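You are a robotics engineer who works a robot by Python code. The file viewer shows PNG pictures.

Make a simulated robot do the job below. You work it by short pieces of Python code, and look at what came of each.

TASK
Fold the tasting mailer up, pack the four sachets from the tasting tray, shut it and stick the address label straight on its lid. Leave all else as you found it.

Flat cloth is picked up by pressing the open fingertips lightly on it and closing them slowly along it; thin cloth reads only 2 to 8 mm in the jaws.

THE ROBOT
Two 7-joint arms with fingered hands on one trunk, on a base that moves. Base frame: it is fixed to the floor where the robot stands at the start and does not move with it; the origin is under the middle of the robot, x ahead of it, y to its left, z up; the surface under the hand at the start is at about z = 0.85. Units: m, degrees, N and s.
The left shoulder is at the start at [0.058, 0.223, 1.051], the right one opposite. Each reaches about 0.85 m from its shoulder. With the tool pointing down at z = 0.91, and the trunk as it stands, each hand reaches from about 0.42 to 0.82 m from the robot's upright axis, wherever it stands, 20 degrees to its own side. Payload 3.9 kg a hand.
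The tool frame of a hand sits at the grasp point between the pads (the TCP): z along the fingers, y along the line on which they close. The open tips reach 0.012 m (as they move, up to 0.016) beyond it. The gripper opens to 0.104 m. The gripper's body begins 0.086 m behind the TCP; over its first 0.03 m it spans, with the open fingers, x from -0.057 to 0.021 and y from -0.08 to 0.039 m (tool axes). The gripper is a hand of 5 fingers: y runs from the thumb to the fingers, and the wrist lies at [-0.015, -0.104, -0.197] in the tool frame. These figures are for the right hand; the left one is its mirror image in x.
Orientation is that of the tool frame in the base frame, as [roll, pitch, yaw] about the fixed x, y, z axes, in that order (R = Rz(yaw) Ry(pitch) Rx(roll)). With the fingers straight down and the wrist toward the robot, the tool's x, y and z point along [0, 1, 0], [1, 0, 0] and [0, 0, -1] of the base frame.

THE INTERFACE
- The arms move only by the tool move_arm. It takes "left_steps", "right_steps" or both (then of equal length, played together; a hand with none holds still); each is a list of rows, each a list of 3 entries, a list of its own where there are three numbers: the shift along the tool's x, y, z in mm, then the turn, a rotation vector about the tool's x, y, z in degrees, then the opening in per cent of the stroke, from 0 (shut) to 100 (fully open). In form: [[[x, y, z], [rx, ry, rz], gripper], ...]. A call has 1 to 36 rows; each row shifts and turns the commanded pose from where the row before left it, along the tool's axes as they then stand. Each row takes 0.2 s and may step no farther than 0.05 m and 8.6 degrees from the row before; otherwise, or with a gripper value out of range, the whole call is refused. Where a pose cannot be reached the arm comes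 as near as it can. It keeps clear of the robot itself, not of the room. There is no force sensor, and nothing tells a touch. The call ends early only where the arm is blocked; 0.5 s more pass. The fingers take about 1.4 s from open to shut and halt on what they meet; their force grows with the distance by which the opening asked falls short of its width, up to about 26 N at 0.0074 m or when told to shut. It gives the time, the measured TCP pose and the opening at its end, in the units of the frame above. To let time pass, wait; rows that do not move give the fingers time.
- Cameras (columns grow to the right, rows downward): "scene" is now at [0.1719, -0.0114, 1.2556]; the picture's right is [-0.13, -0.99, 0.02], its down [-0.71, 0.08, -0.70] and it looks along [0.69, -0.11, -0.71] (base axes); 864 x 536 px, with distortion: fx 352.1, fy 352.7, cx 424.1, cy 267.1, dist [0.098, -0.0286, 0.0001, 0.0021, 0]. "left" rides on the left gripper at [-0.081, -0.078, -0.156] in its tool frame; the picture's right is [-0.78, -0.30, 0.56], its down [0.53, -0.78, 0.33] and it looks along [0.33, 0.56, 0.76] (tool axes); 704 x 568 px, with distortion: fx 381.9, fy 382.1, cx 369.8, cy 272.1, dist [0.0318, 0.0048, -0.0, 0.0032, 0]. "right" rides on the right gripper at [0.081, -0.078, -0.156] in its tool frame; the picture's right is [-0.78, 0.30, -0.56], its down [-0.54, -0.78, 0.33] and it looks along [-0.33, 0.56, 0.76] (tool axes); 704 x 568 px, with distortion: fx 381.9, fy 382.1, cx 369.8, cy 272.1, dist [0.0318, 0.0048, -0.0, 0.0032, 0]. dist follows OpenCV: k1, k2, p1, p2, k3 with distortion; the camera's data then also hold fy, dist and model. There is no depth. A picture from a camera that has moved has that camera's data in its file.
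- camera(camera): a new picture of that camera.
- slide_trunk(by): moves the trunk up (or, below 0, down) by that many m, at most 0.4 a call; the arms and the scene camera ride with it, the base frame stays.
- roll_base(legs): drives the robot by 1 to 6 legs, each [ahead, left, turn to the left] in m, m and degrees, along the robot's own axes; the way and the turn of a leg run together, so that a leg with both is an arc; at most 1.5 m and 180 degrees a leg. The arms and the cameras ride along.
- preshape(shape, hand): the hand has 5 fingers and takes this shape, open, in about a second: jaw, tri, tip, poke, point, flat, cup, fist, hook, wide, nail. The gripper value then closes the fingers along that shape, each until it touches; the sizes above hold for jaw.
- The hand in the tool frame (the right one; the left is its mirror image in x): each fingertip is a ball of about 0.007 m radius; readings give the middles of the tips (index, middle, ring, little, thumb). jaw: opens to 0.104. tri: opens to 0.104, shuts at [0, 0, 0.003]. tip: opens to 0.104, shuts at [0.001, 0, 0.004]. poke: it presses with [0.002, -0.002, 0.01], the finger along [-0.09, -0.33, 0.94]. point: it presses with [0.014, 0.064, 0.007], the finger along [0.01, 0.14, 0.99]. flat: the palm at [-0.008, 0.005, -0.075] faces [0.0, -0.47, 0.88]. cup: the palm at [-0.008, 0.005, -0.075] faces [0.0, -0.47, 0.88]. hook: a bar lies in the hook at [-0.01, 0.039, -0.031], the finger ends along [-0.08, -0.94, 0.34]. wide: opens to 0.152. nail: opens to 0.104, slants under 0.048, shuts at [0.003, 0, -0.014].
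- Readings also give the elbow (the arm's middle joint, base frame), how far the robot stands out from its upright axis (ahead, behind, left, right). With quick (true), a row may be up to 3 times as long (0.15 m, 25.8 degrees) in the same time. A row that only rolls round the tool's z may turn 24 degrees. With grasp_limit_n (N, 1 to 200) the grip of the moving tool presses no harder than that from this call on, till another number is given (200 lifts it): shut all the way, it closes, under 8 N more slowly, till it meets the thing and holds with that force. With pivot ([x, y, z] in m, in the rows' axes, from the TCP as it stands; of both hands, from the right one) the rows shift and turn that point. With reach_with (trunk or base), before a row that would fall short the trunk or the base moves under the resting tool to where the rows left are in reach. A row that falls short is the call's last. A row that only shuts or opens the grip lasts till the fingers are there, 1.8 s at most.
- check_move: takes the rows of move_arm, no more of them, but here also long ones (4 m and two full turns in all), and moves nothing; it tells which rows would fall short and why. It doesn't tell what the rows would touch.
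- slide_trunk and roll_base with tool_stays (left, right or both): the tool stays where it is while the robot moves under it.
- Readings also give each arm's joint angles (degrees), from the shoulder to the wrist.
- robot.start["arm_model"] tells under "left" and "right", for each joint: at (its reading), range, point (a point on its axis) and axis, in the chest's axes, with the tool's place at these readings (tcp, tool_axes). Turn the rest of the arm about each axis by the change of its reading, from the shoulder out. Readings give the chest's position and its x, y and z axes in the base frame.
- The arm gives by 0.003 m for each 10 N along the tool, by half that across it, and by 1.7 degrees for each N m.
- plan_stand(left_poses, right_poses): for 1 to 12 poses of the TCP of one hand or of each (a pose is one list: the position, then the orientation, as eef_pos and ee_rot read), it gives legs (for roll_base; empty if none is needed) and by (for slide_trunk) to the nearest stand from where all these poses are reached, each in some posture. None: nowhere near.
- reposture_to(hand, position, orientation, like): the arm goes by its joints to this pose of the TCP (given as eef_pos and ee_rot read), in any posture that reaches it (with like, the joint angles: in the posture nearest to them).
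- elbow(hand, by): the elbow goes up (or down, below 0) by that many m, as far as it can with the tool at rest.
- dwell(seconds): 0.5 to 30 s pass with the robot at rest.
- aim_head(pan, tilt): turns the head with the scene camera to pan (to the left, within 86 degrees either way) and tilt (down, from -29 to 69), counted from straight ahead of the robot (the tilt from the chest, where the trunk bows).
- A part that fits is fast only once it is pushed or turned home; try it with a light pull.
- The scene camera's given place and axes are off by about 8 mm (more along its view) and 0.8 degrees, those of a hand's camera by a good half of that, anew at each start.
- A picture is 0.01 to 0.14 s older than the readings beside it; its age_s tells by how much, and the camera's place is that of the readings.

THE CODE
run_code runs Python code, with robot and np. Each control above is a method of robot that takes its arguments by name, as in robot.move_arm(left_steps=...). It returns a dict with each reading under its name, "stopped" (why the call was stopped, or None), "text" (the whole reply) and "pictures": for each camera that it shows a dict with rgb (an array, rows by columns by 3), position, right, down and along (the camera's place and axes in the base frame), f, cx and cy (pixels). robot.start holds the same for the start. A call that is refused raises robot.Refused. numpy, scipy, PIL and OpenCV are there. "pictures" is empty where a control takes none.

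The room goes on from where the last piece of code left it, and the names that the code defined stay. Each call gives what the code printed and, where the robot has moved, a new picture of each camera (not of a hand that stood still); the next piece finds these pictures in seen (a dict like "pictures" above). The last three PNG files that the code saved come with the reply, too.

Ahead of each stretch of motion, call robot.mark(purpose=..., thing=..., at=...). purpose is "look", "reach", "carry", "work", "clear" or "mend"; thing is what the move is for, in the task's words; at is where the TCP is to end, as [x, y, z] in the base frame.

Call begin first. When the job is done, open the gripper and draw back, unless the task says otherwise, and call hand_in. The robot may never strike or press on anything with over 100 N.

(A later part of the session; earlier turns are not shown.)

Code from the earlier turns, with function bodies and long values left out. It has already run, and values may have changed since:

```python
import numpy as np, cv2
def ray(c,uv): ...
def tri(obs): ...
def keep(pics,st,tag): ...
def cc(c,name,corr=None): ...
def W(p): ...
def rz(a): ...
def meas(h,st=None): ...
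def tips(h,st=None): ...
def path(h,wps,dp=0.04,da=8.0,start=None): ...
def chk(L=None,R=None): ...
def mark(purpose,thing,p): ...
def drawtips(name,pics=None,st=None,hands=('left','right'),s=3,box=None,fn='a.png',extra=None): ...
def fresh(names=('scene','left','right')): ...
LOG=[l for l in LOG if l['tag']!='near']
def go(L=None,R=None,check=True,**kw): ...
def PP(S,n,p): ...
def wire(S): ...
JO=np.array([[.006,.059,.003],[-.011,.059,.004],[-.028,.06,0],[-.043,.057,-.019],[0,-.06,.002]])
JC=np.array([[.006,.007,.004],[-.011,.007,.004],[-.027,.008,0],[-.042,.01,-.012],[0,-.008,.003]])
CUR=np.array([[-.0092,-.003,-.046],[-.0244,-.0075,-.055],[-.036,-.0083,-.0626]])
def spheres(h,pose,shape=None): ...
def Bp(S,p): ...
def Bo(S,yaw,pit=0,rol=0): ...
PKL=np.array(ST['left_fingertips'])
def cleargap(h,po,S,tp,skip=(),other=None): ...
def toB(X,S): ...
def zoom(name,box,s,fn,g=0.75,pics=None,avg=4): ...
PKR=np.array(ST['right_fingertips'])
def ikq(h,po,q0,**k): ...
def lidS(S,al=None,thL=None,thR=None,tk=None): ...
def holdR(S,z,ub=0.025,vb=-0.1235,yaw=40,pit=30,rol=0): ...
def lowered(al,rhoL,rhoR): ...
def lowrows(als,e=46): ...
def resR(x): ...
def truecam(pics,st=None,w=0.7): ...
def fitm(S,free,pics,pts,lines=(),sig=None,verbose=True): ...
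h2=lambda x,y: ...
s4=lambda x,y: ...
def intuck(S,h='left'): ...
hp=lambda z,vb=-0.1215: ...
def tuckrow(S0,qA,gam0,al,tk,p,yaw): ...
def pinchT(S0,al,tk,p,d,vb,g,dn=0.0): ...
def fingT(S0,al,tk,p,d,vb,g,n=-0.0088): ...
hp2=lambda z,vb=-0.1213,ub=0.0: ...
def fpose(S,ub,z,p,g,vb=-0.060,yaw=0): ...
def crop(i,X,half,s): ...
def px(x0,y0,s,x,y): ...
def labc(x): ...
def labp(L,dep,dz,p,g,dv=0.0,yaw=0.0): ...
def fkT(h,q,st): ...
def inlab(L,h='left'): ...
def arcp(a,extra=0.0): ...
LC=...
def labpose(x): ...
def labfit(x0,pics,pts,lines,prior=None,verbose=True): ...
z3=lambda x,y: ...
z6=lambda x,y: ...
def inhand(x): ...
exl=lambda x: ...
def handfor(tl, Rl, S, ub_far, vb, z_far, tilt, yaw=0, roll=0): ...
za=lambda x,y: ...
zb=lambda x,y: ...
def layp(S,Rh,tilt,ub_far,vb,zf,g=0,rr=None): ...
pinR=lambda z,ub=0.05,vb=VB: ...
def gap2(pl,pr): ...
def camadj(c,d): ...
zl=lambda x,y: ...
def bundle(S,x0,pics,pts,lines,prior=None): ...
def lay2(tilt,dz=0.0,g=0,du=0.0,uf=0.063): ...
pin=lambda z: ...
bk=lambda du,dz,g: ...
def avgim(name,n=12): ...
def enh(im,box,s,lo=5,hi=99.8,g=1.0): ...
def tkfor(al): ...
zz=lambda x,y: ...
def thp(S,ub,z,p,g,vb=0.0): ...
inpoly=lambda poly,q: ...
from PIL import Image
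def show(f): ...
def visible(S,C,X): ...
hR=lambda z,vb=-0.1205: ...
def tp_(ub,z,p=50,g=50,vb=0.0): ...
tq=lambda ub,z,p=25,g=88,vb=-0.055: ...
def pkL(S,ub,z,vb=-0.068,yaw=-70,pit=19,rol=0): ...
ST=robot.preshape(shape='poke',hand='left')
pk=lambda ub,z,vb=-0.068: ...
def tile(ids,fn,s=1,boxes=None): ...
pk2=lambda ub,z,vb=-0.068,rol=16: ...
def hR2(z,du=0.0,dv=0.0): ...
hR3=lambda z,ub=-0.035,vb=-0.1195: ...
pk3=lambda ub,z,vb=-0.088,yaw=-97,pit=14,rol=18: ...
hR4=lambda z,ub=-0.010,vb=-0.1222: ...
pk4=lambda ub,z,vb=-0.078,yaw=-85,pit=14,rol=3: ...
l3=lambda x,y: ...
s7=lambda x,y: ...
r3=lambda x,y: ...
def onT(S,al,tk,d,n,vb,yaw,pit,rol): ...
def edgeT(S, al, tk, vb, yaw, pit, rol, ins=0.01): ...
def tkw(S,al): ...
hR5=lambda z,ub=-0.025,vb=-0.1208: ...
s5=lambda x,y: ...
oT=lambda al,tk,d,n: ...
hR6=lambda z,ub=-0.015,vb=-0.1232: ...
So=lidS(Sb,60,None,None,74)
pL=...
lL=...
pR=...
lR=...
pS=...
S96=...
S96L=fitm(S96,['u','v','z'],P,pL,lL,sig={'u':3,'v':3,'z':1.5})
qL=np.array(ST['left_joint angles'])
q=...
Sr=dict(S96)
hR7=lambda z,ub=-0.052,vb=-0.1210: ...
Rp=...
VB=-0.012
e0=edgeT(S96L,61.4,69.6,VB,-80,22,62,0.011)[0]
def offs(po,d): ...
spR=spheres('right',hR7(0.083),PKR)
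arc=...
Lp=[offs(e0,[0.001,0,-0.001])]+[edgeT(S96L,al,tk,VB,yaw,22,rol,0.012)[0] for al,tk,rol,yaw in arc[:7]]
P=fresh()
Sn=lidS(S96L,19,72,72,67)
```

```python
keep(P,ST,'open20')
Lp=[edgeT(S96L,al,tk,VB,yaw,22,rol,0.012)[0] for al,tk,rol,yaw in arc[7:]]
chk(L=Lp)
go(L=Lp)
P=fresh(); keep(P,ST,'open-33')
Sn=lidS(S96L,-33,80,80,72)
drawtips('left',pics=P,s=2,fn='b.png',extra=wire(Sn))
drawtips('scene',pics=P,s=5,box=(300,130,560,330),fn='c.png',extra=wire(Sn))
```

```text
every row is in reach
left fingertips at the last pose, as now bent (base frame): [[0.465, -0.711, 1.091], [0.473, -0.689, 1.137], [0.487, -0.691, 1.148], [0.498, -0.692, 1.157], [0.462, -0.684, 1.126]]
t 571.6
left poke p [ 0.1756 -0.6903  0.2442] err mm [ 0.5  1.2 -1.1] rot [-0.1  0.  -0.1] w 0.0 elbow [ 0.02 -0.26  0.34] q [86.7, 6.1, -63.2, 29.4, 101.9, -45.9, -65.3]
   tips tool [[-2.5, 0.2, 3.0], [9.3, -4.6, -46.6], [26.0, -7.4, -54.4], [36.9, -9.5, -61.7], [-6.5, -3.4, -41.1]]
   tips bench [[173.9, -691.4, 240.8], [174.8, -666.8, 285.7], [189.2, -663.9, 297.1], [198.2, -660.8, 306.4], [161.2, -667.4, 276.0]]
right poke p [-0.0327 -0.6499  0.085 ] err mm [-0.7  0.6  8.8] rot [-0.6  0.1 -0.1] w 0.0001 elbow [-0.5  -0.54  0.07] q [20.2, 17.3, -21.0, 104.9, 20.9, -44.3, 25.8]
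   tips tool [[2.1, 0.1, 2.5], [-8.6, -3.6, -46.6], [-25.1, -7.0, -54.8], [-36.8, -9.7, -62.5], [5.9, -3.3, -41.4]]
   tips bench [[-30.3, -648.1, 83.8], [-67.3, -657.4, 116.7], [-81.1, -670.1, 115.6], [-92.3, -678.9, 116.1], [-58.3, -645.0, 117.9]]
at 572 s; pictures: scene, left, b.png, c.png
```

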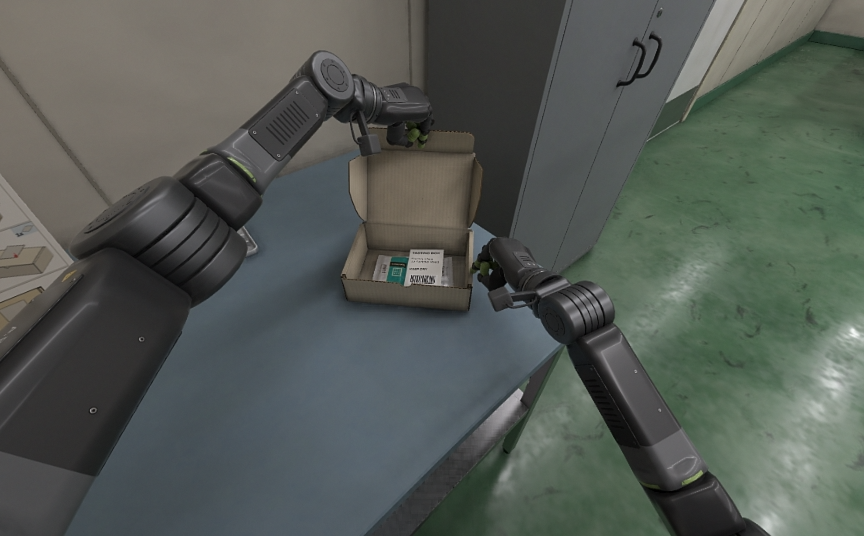

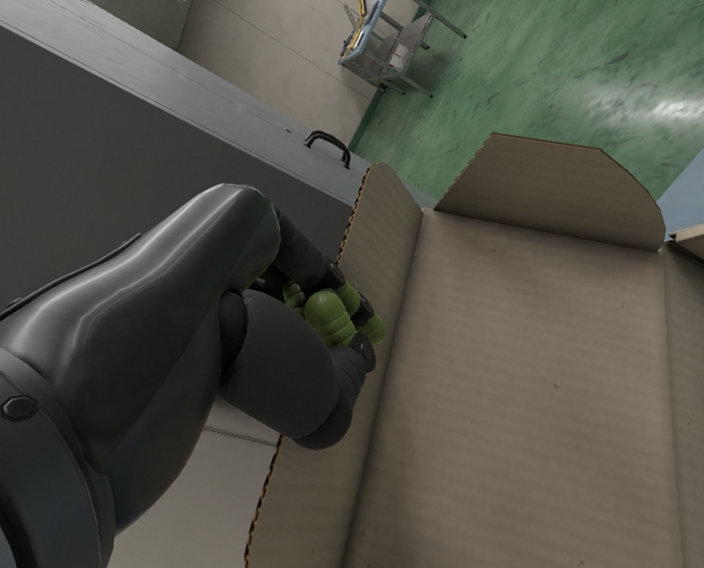

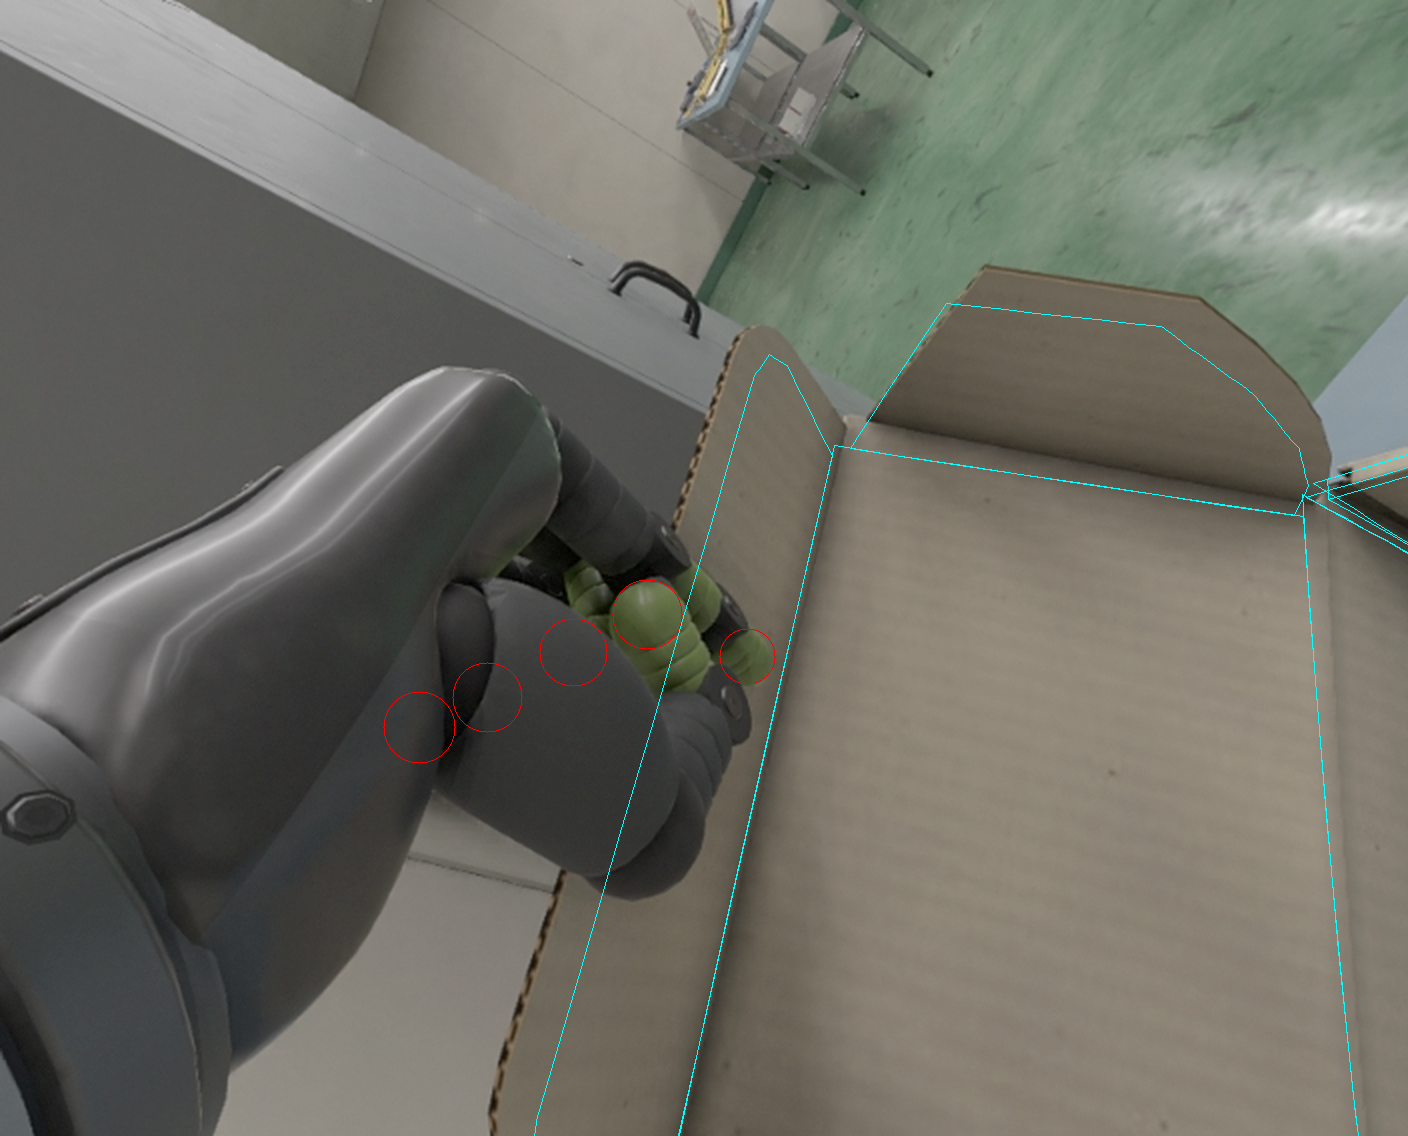

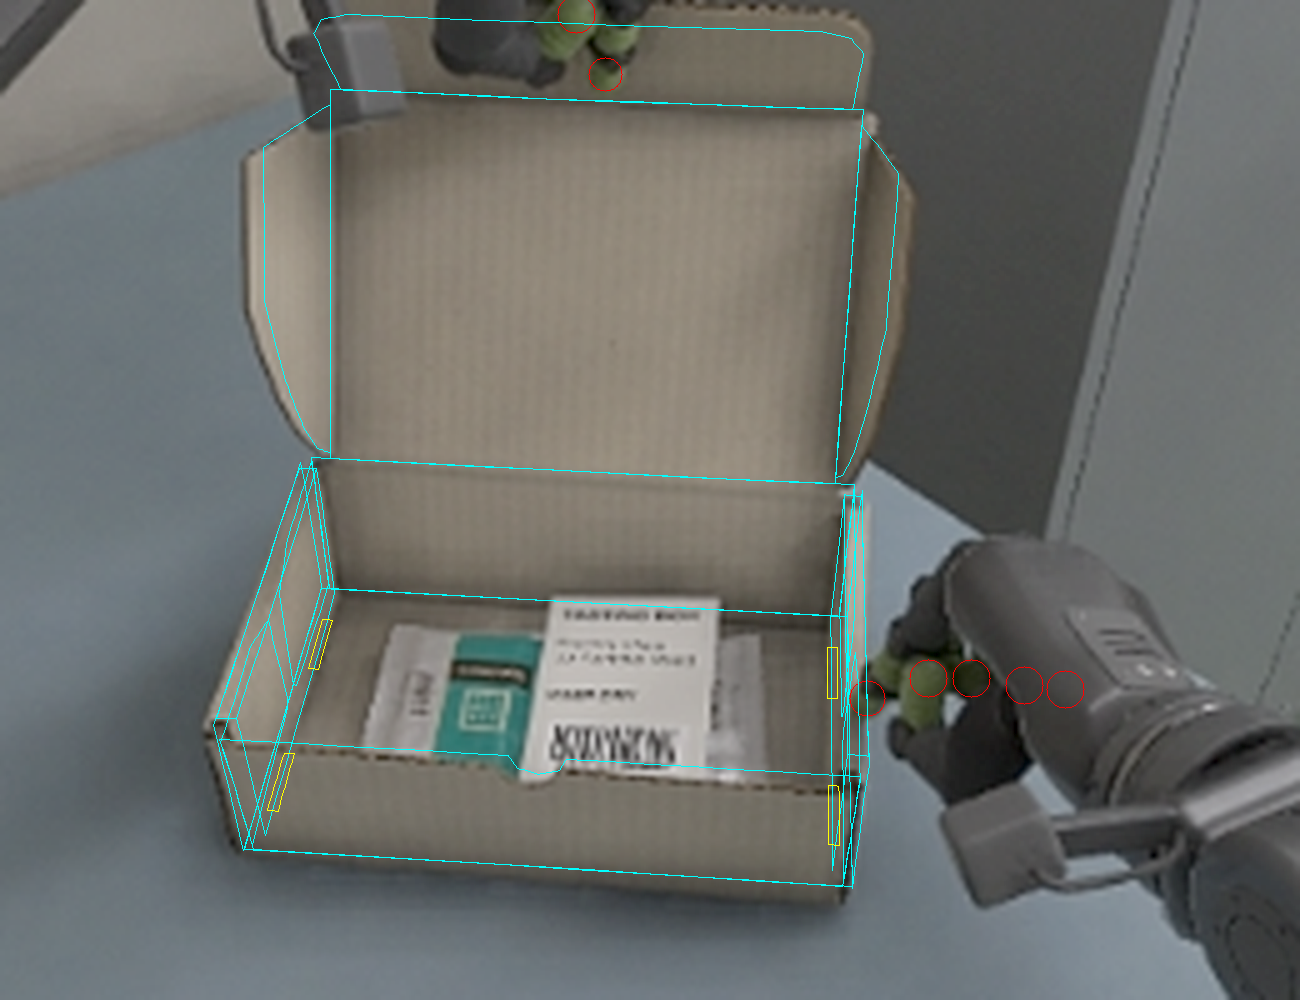

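```python
Lp=[edgeT(S96L,al,tk,VB,yaw,22,rol,0.012)[0] for al,tk,rol,yaw in [(-24,72,23,-68),(-14,72,24,-72),(-4,72,25,-76),(6,73,25,-80)]]
Lp+=path('left',[(Bp(S96L,[-0.028,-0.025,0.20]),Bo(S96L,-86,14,25),0),(Bp(S96L,[-0.025,-0.028,0.150]),Bo(S96L,-90,4,22),0)],start=Lp[-1],dp=0.03)
for a in Lp: print(cleargap('left',a,lidS(S96L,-3,78,78,68),PKL,other=spR))
mark('mend','address label (reach for it inside the mailer)',Lp[-1][0])
go(L=Lp)
P=fresh(); keep(P,ST,'open_rest')
Sn=lidS(S96L,-3,78,78,68)
drawtips('left',pics=P,s=2,fn='b.png',extra=wire(Sn))
drawtips('right',pics=P,s=2,fn='a.png',extra=wire(Sn))
drawtips('scene',pics=P,s=5,box=(300,110,560,330),fn='c.png',extra=wire(Sn))
```

```text
(7, 'index3|tuck')
(-7, 'index3|tuck')
(-2, 'index2|tuck')
(17, 'ring1|tuck')
(23, 'little1|tuck')
(32, 'little1|tuck')
(35, 'little1|tuck')
(34, 'palm|tuck')
t 573.9
left poke p [ 0.0609 -0.6029  0.1497] err mm [ 3.2 -1.1 -0.3] rot [ 0.2 -0.1 -0. ] w 0.0 elbow [ 0.06 -0.18  0.31] q [80.4, 22.1, -76.0, 68.9, 98.6, -54.5, -62.0]
   tips tool [[-2.5, 0.2, 3.0], [9.3, -4.6, -46.6], [26.0, -7.4, -54.4], [36.9, -9.5, -61.7], [-6.5, -3.4, -41.1]]
   tips bench [[59.7, -602.3, 146.0], [60.2, -591.3, 196.0], [71.7, -597.6, 209.2], [78.9, -600.8, 219.9], [49.9, -583.7, 185.1]]
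right poke p [-0.0324 -0.652   0.0821] err mm [-0.4 -1.5  5.9] rot [-0.4  0.1 -0. ] w 0.0001 elbow [-0.5  -0.54  0.07] q [19.9, 17.2, -21.1, 104.5, 20.7, -43.9, 25.7]
   tips tool [[1.4, 6.4, 4.9], [-8.6, -3.6, -46.6], [-25.1, -7.0, -54.8], [-36.8, -9.7, -62.5], [5.9, -3.3, -41.4]]
   tips bench [[-24.4, -654.0, 82.0], [-66.8, -659.6, 113.9], [-80.6, -672.2, 112.8], [-91.8, -681.1, 113.4], [-57.8, -647.2, 115.1]]
at 574 s; pictures: scene, left, b.png, a.png, c.png
```

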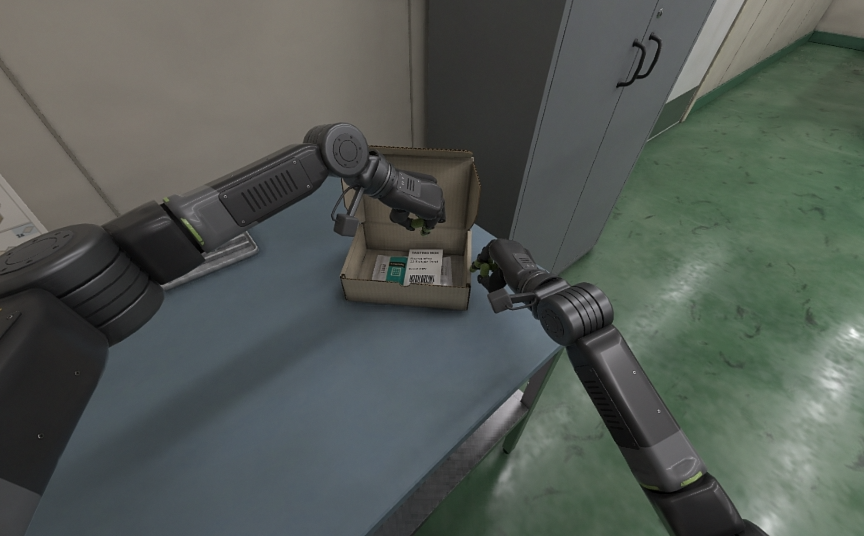

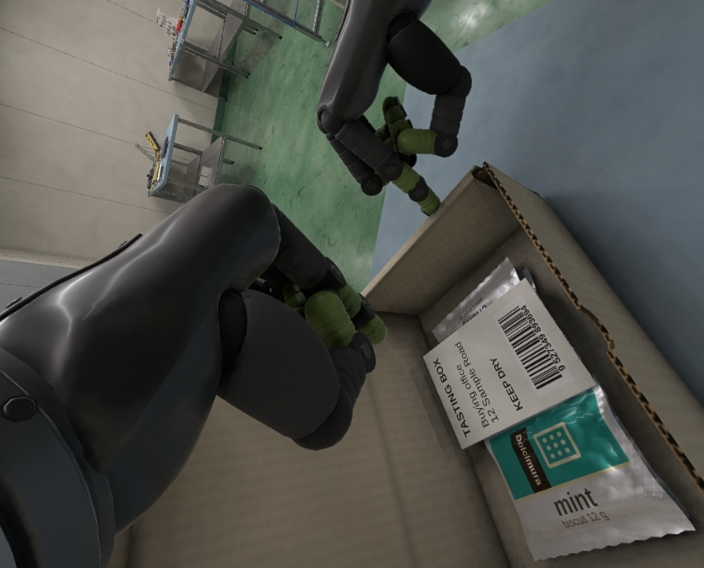

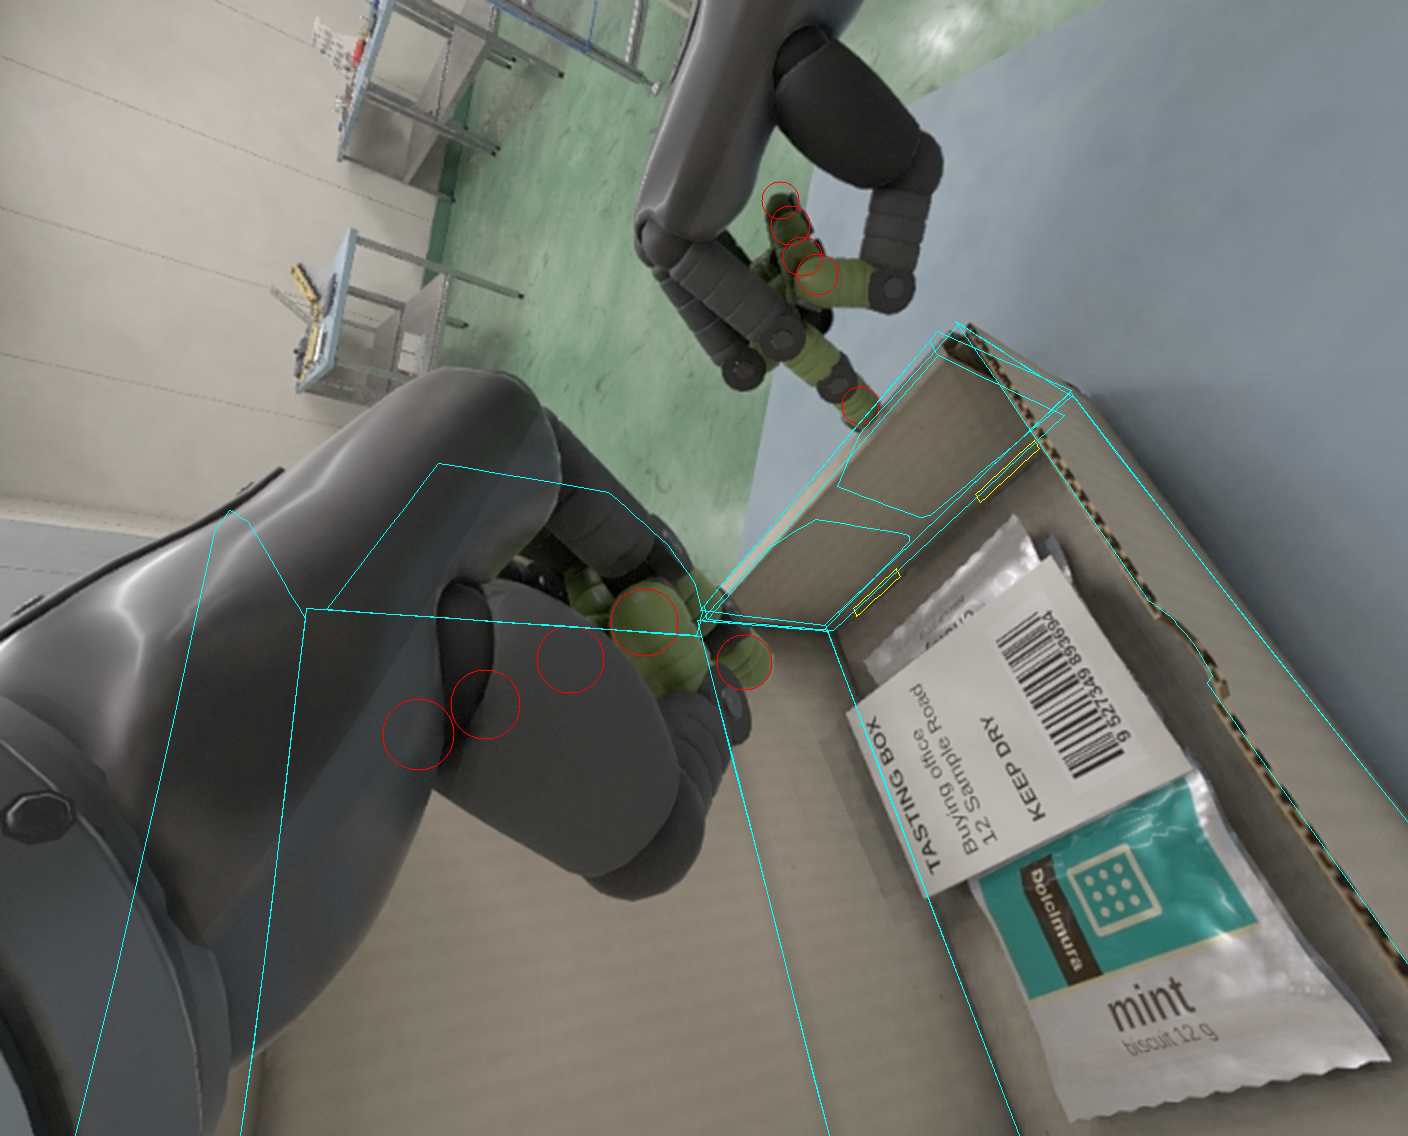

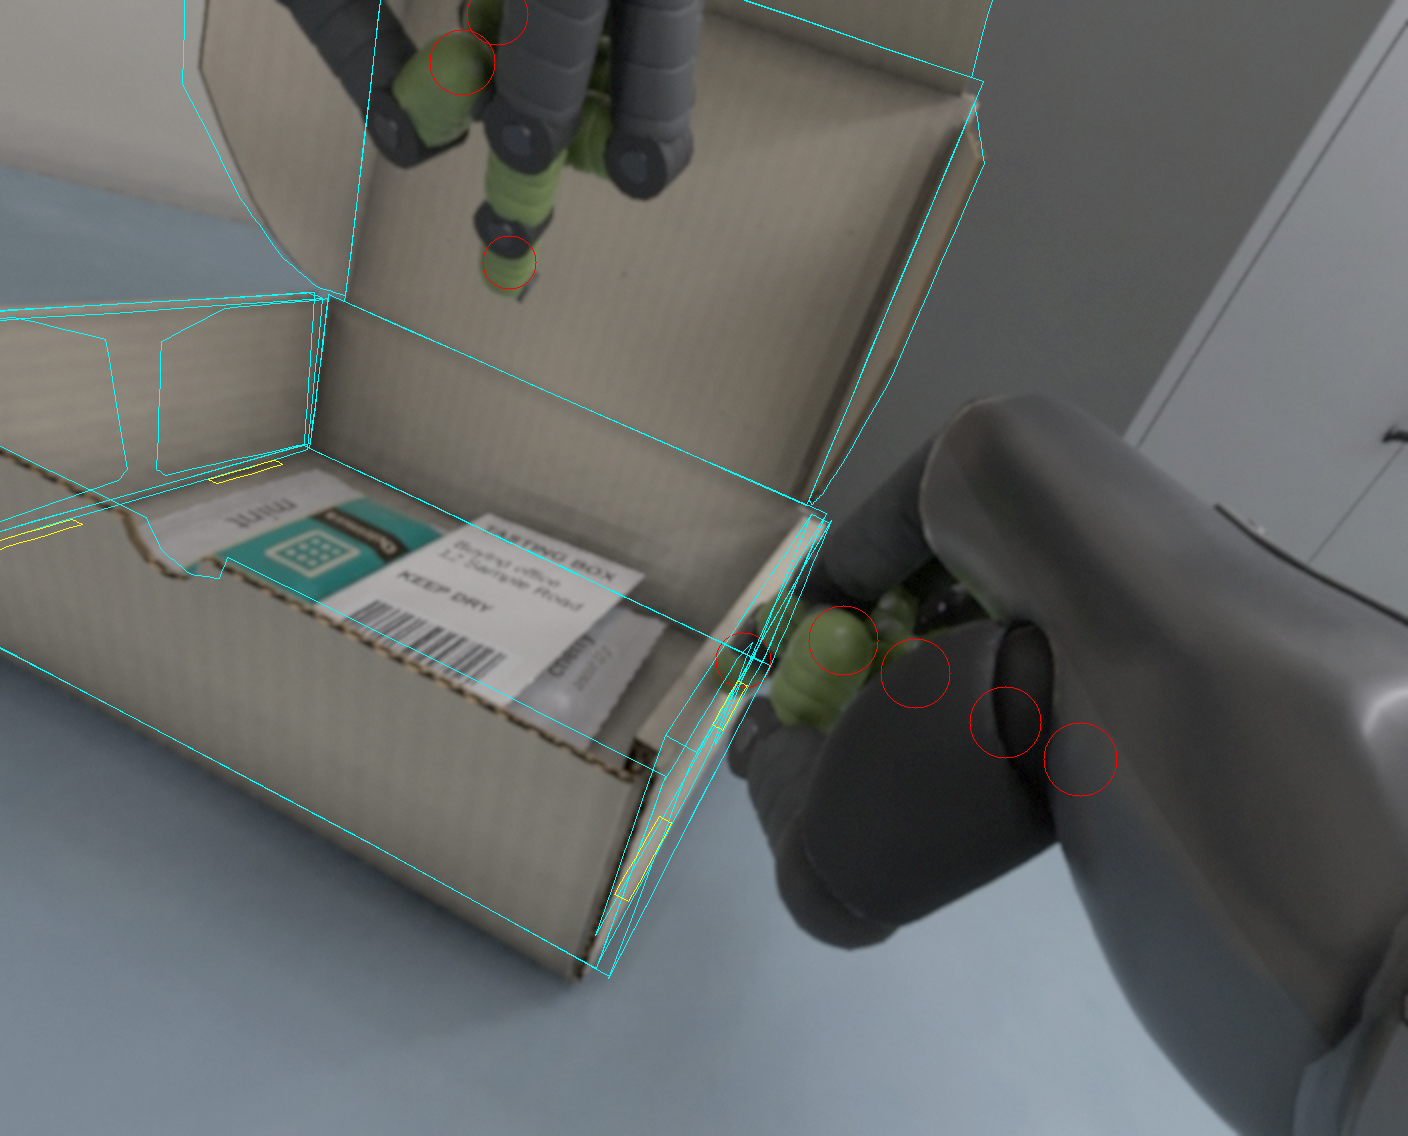

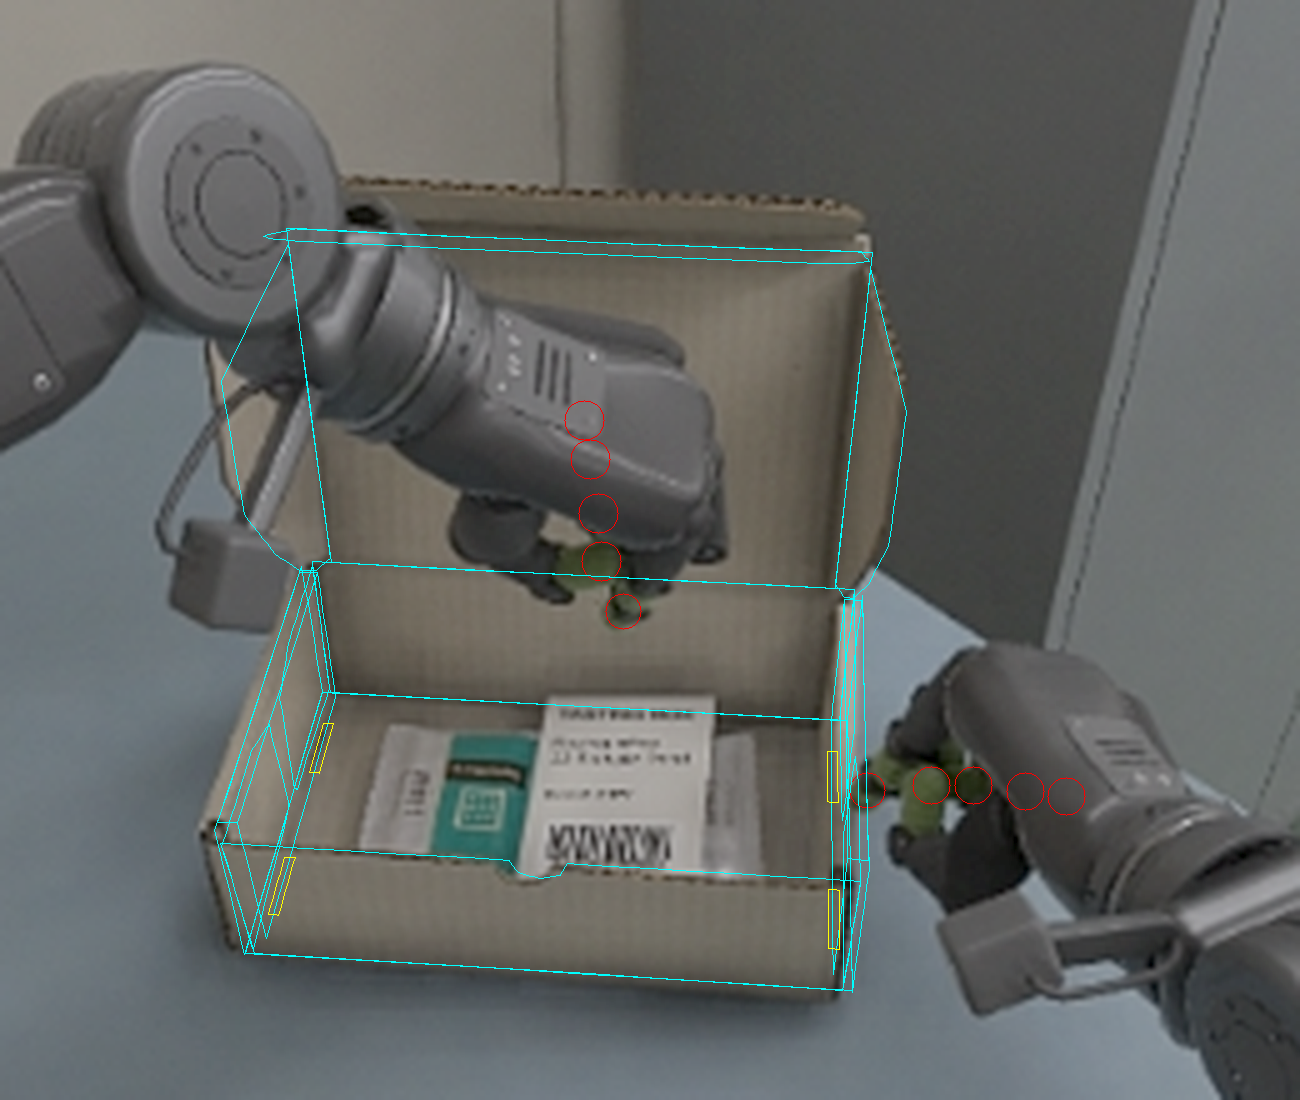

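```python
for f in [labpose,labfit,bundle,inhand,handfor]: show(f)
print(LC)
zoom('left',(410,250,620,470),5,'a.png',pics=P)
zoom('right',(130,225,360,390),5,'b.png',pics=P)
```

```text
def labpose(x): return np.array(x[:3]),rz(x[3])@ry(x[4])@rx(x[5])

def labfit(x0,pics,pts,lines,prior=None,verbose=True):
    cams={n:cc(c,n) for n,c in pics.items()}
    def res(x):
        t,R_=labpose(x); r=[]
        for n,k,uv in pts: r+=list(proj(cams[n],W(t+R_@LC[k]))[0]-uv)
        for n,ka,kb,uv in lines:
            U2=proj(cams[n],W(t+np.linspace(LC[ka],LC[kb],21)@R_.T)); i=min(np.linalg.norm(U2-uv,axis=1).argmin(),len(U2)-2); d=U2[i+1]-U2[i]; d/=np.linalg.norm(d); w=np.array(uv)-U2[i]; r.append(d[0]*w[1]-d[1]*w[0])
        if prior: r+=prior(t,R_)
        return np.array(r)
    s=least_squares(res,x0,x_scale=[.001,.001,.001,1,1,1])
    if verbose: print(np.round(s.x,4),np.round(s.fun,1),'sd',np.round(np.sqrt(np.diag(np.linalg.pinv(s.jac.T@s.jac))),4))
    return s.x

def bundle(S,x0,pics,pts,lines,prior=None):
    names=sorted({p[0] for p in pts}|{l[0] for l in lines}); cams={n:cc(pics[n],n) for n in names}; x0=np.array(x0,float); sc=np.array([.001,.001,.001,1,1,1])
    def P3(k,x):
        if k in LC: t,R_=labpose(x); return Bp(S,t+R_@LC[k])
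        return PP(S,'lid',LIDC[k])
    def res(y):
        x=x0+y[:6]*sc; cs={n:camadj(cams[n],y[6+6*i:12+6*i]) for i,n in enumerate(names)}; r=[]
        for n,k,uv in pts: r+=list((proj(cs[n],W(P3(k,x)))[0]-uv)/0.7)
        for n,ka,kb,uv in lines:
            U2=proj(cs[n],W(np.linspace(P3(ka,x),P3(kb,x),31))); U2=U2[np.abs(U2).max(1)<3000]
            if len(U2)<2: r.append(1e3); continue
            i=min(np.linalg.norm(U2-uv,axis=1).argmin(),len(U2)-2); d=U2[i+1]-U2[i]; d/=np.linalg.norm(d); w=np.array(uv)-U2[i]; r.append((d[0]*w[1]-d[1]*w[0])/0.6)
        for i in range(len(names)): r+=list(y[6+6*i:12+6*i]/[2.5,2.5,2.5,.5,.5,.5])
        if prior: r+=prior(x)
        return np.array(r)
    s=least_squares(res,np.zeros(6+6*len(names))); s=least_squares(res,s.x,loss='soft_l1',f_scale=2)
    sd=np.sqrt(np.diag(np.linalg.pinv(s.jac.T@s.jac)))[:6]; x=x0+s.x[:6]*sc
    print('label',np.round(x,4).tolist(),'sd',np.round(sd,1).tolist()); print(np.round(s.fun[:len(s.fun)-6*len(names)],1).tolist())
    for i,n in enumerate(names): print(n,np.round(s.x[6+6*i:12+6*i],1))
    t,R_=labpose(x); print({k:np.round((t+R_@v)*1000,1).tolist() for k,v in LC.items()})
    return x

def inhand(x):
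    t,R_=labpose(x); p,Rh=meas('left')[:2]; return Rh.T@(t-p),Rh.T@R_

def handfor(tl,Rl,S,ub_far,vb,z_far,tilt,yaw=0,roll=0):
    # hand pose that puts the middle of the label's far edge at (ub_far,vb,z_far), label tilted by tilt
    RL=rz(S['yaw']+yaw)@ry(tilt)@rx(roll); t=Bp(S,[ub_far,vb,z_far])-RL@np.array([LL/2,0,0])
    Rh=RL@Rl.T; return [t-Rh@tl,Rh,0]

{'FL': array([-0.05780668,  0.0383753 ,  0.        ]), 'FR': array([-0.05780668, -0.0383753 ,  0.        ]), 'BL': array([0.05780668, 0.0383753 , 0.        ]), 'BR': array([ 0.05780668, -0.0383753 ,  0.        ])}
at 574 s; pictures: a.png, b.png
```

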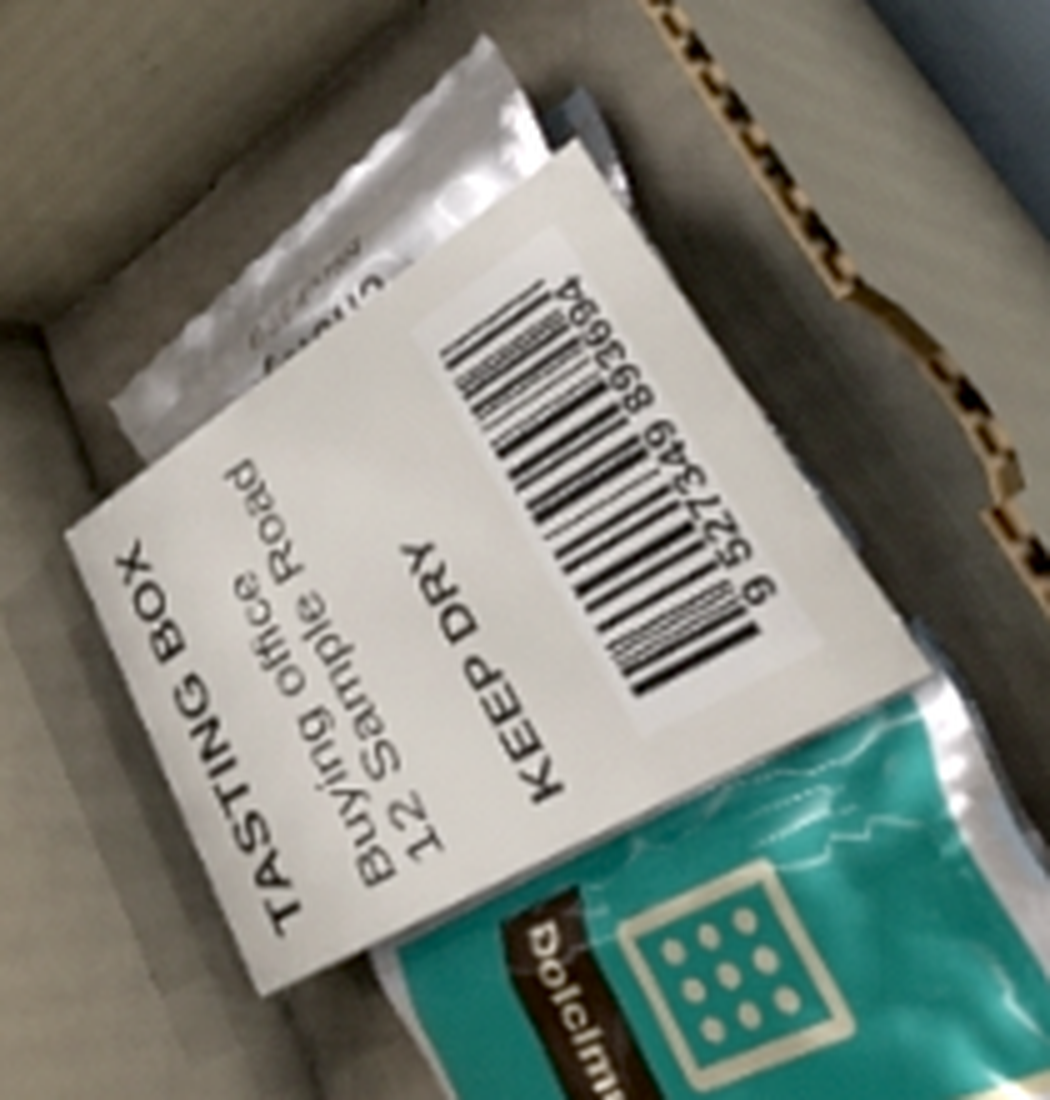

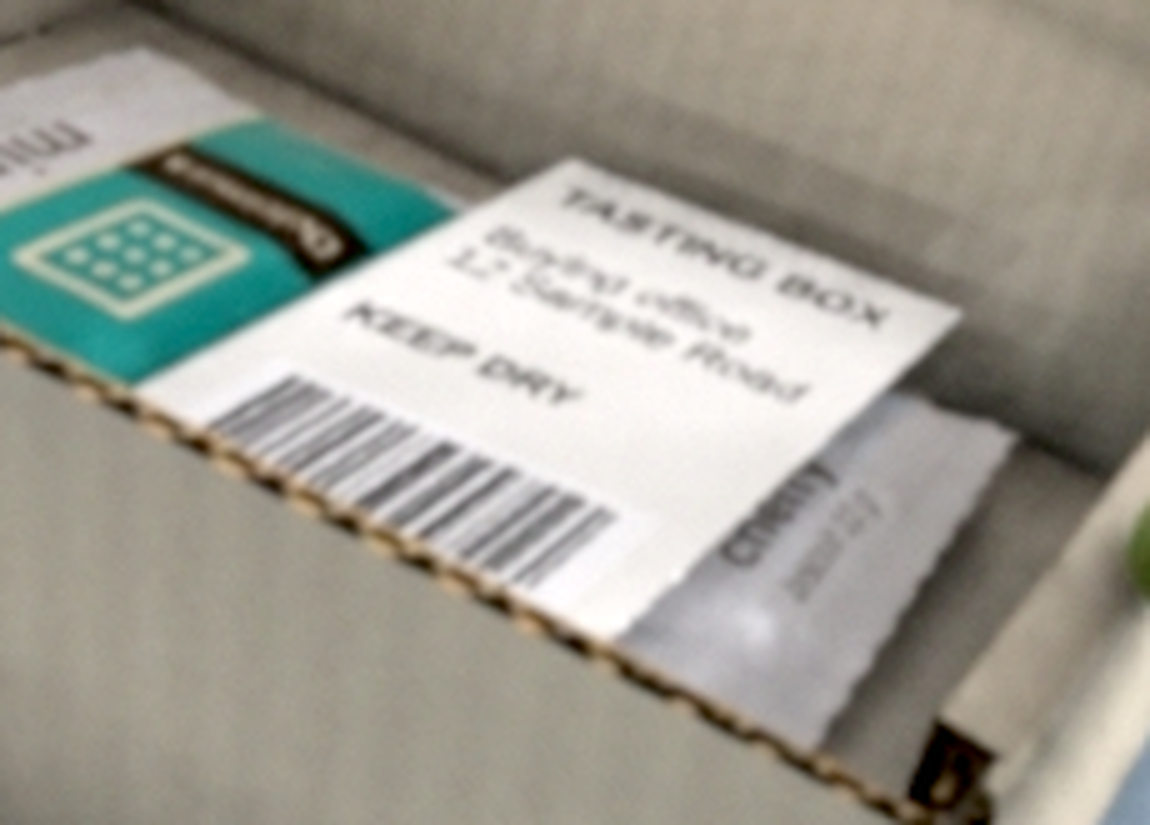

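```python
zl_=lambda x,y:(410+x/5-0.5,250+y/5-0.5); zr_=lambda x,y:(130+x/5-0.5,225+y/5-0.5); sc5=lambda x,y:(300+x/5-0.5,110+y/5-0.5)
pL=[('left','front',[-0.155,-0.12,0],(486,162.5)),('left','front',[-0.155,-0.011,0],zl_(845,288)),('left','front',[-0.155,0.011,0],zl_(992,512)),('left','base',[0.08,-0.114,0.0014],zl_(40,325)),('left','stripR',[-0.0765,-0.2066,0],(472,175))]
lL=[('left','front',[-0.155,-0.12,0],[-0.155,0.12,0],(700,484)),('left','back',[0.08,-0.12,0.0014],[0.08,0.12,0.0014],(508,562)),('left','front',[-0.08,-0.12,-0.0014],[-0.08,0.12,-0.0014],(700,398))]
pR=[('right','front',[-0.155,-0.12,0],(315,390)),('right','front',[-0.155,-0.011,0],(101,280)),('right','front',[-0.155,0.011,0],(63,256)),('right','stripR',[-0.0765,-0.2066,0],(318,369)),('right','outR',[-0.0805,-0.1243,0],(289,490)),('right','lid',[0.309,-0.112,0],(488,49)),('right','base',[0.08,0.114,0.0014],(156,225)),('right','dustL',[0.222,0.179,0],(100,34)),('right','dustR',[0.28,-0.179,0],(490,80))]
pS=[('scene','front',[-0.155,0.12,0],sc5(208,842)),('scene','front',[-0.155,-0.12,0],sc5(848,888)),('scene','front',[-0.08,0.12,0],sc5(236,948)),('scene','front',[-0.08,-0.12,0],sc5(836,997)),('scene','lid',[0.309,-0.112,0],sc5(868,238)),('scene','dustR',[0.28,-0.179,0],sc5(905,372)),('scene','dustL',[0.28,0.179,0],sc5(208,345))]
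lS=[('scene','tuck',[0.376,-0.09,0],[0.376,0.09,0],sc5(400,182)),('scene','tuck',[0.376,-0.09,0],[0.376,0.09,0],sc5(800,202))]
S97=fitm(lidS(S96,-6,79,79,62),['u','v','z','yaw','front','lid','back','tuck','dustL','dustR'],P,pR+pL+pS,lL+lS,sig={'u':6,'v':6,'z':1.5,'yaw':2,'front':2,'lid':8,'back':2,'tuck':10})
S97L=fitm(S97,['u','v','z'],P,pL,lL,sig={'u':3,'v':3,'z':1.5})
print('al',S97['lid']+S97['back']-90,'R finger',np.round(toB(W(tips('right')[0]),S97)*1000,1))
lp_=[('left','BR',zl_(65,532)),('left','BL',zl_(262,997)),('left','FR',zl_(577,137)),('left','FL',zl_(935,675))]
rp_=[('right','BL',zr_(572,157)),('right','BR',zr_(963,310))]; rl_=[('right','BL','FL',zr_(138,385)),('right','BR','FR',zr_(615,640))]
sp_=[('scene','BL',sc5(545,696)),('scene','BR',sc5(716,698))]
x0=np.r_[Bp(S97,[0.005,-0.02,0.03]),S97['yaw'],0,0]
xa=labfit(x0,P,lp_,[]); xb=labfit(x0,P,lp_+rp_+sp_,rl_)
for x in(xa,xb):
    t,R_=labpose(x); print({k:np.round(toB(W(t+R_@v),S97L)*1000,1).tolist() for k,v in LC.items()}, round(x[3]-S97['yaw'],1))
cl=cc(P['left'],'left'); cr=cc(P['right'],'right'); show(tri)
```

```text
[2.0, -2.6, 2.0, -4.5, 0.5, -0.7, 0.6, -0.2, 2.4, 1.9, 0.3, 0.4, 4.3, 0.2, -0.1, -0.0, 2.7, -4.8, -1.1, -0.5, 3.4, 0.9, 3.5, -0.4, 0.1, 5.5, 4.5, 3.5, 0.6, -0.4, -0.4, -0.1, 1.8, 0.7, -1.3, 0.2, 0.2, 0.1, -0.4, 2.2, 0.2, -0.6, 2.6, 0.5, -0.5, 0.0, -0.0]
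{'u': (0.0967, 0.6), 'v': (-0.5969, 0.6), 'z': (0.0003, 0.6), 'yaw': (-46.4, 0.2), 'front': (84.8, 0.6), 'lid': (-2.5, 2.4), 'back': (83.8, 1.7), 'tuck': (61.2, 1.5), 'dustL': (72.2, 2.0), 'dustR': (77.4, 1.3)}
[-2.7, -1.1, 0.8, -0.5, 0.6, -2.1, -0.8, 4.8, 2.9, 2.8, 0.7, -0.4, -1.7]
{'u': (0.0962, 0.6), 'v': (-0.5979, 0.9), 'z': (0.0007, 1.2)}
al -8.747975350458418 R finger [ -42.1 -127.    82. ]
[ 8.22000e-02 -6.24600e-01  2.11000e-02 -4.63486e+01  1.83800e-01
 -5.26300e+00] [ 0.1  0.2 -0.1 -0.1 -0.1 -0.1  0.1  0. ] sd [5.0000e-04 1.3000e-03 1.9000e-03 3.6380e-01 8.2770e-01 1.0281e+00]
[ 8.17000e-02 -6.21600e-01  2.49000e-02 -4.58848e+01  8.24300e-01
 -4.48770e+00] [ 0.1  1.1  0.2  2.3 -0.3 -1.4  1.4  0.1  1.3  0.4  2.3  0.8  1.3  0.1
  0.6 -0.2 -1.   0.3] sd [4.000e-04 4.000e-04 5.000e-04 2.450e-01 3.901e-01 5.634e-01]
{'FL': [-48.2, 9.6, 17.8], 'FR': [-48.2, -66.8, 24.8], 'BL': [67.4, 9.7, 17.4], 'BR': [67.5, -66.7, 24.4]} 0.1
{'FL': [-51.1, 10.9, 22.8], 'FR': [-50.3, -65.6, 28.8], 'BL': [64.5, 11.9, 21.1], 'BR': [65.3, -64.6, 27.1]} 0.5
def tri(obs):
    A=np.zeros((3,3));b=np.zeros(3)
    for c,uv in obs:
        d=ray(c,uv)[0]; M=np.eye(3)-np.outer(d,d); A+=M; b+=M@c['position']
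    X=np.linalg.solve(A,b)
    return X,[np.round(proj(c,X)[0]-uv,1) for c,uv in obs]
at 574 s; pictures: none, as the robot has not moved
```

```python
def atz(c,uv,z,S):
    C=toB(c['position'],S); d=toB(np.array(c['position'])+ray(c,[uv])[0],S)-C; return np.round((C+d*(z-C[2])/d[2])*1000,1)
for nm,a,b in [('cherry far right',zl_(110,403),zr_(1020,437)),('mint far left',(535,560),zr_(140,47)),('mint green far corner',(515,499),zr_(262,120)),('mint logo',(557,445),zr_(133,258))]:
    X,r=tri([(cl,a),(cr,b)]); print(nm,np.round(toB(X,S97L)*1000,1),r)
for z in (0.012,0.016,0.020):
    print(z,'mint far by label',atz(cl,zl_(368,950),z,S97L),atz(cr,zr_(420,187),z,S97L),'cherry far by label',atz(cr,zr_(900,388),z,S97L),atz(cl,zl_(140,465),z,S97L),'mint near',atz(cl,zl_(935,655),z,S97L),atz(cl,(695,530),z,S97L),'cherry near',atz(cl,zl_(483,35),z,S97L))
print(CUR,JC,JO)
Image.fromarray(LOG[157]['cam']['rgb']).resize((1056,852)).save('a.png')
Image.fromarray(LOG[160]['cam']['rgb']).resize((1056,852)).save('b.png')
Image.fromarray(LOG[159]['cam']['rgb']).resize((1296,804)).save('c.png')
```

```text
cherry far right [ 50.4 -82.9  19.9] [array([0.9, 0.1]), array([ 0.7, -0.7])]
mint far left [39.3 79.7 19.9] [array([0.9, 0.2]), array([ 0.5, -0.3])]
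mint green far corner [33.2 49.4 22.4] [array([1.5, 0.2]), array([ 1. , -0.6])]
mint logo [-11.7  30.8  23.5] [array([0.9, 0.1]), array([ 0.7, -0.4])]
0.012 mint far by label [49.2  9.2 12. ] [49.1 31.  12. ] cherry far by label [ 58.2 -58.2  12. ] [ 56.8 -74.9  12. ] mint near [-46.9   6.5  12. ] [-48.3  79.2  12. ] cherry near [-37.8 -96.6  12. ]
0.016 mint far by label [45.8 10.  16. ] [43.4 27.1 16. ] cherry far by label [ 52.3 -60.1  16. ] [ 53.4 -72.7  16. ] mint near [-48.7   7.4  16. ] [-50.   78.8  16. ] cherry near [-39.7 -94.1  16. ]
0.02 mint far by label [42.5 10.8 20. ] [37.8 23.1 20. ] cherry far by label [ 46.5 -62.1  20. ] [ 49.9 -70.6  20. ] mint near [-50.4   8.2  20. ] [-51.8  78.4  20. ] cherry near [-41.6 -91.6  20. ]
[[-0.0092 -0.003  -0.046 ]
 [-0.0244 -0.0075 -0.055 ]
 [-0.036  -0.0083 -0.0626]] [[ 0.006  0.007  0.004]
 [-0.011  0.007  0.004]
 [-0.027  0.008  0.   ]
 [-0.042  0.01  -0.012]
 [ 0.    -0.008  0.003]] [[ 0.006  0.059  0.003]
 [-0.011  0.059  0.004]
 [-0.028  0.06   0.   ]
 [-0.043  0.057 -0.019]
 [ 0.    -0.06   0.002]]
at 574 s; pictures: a.png, b.png, c.png
```

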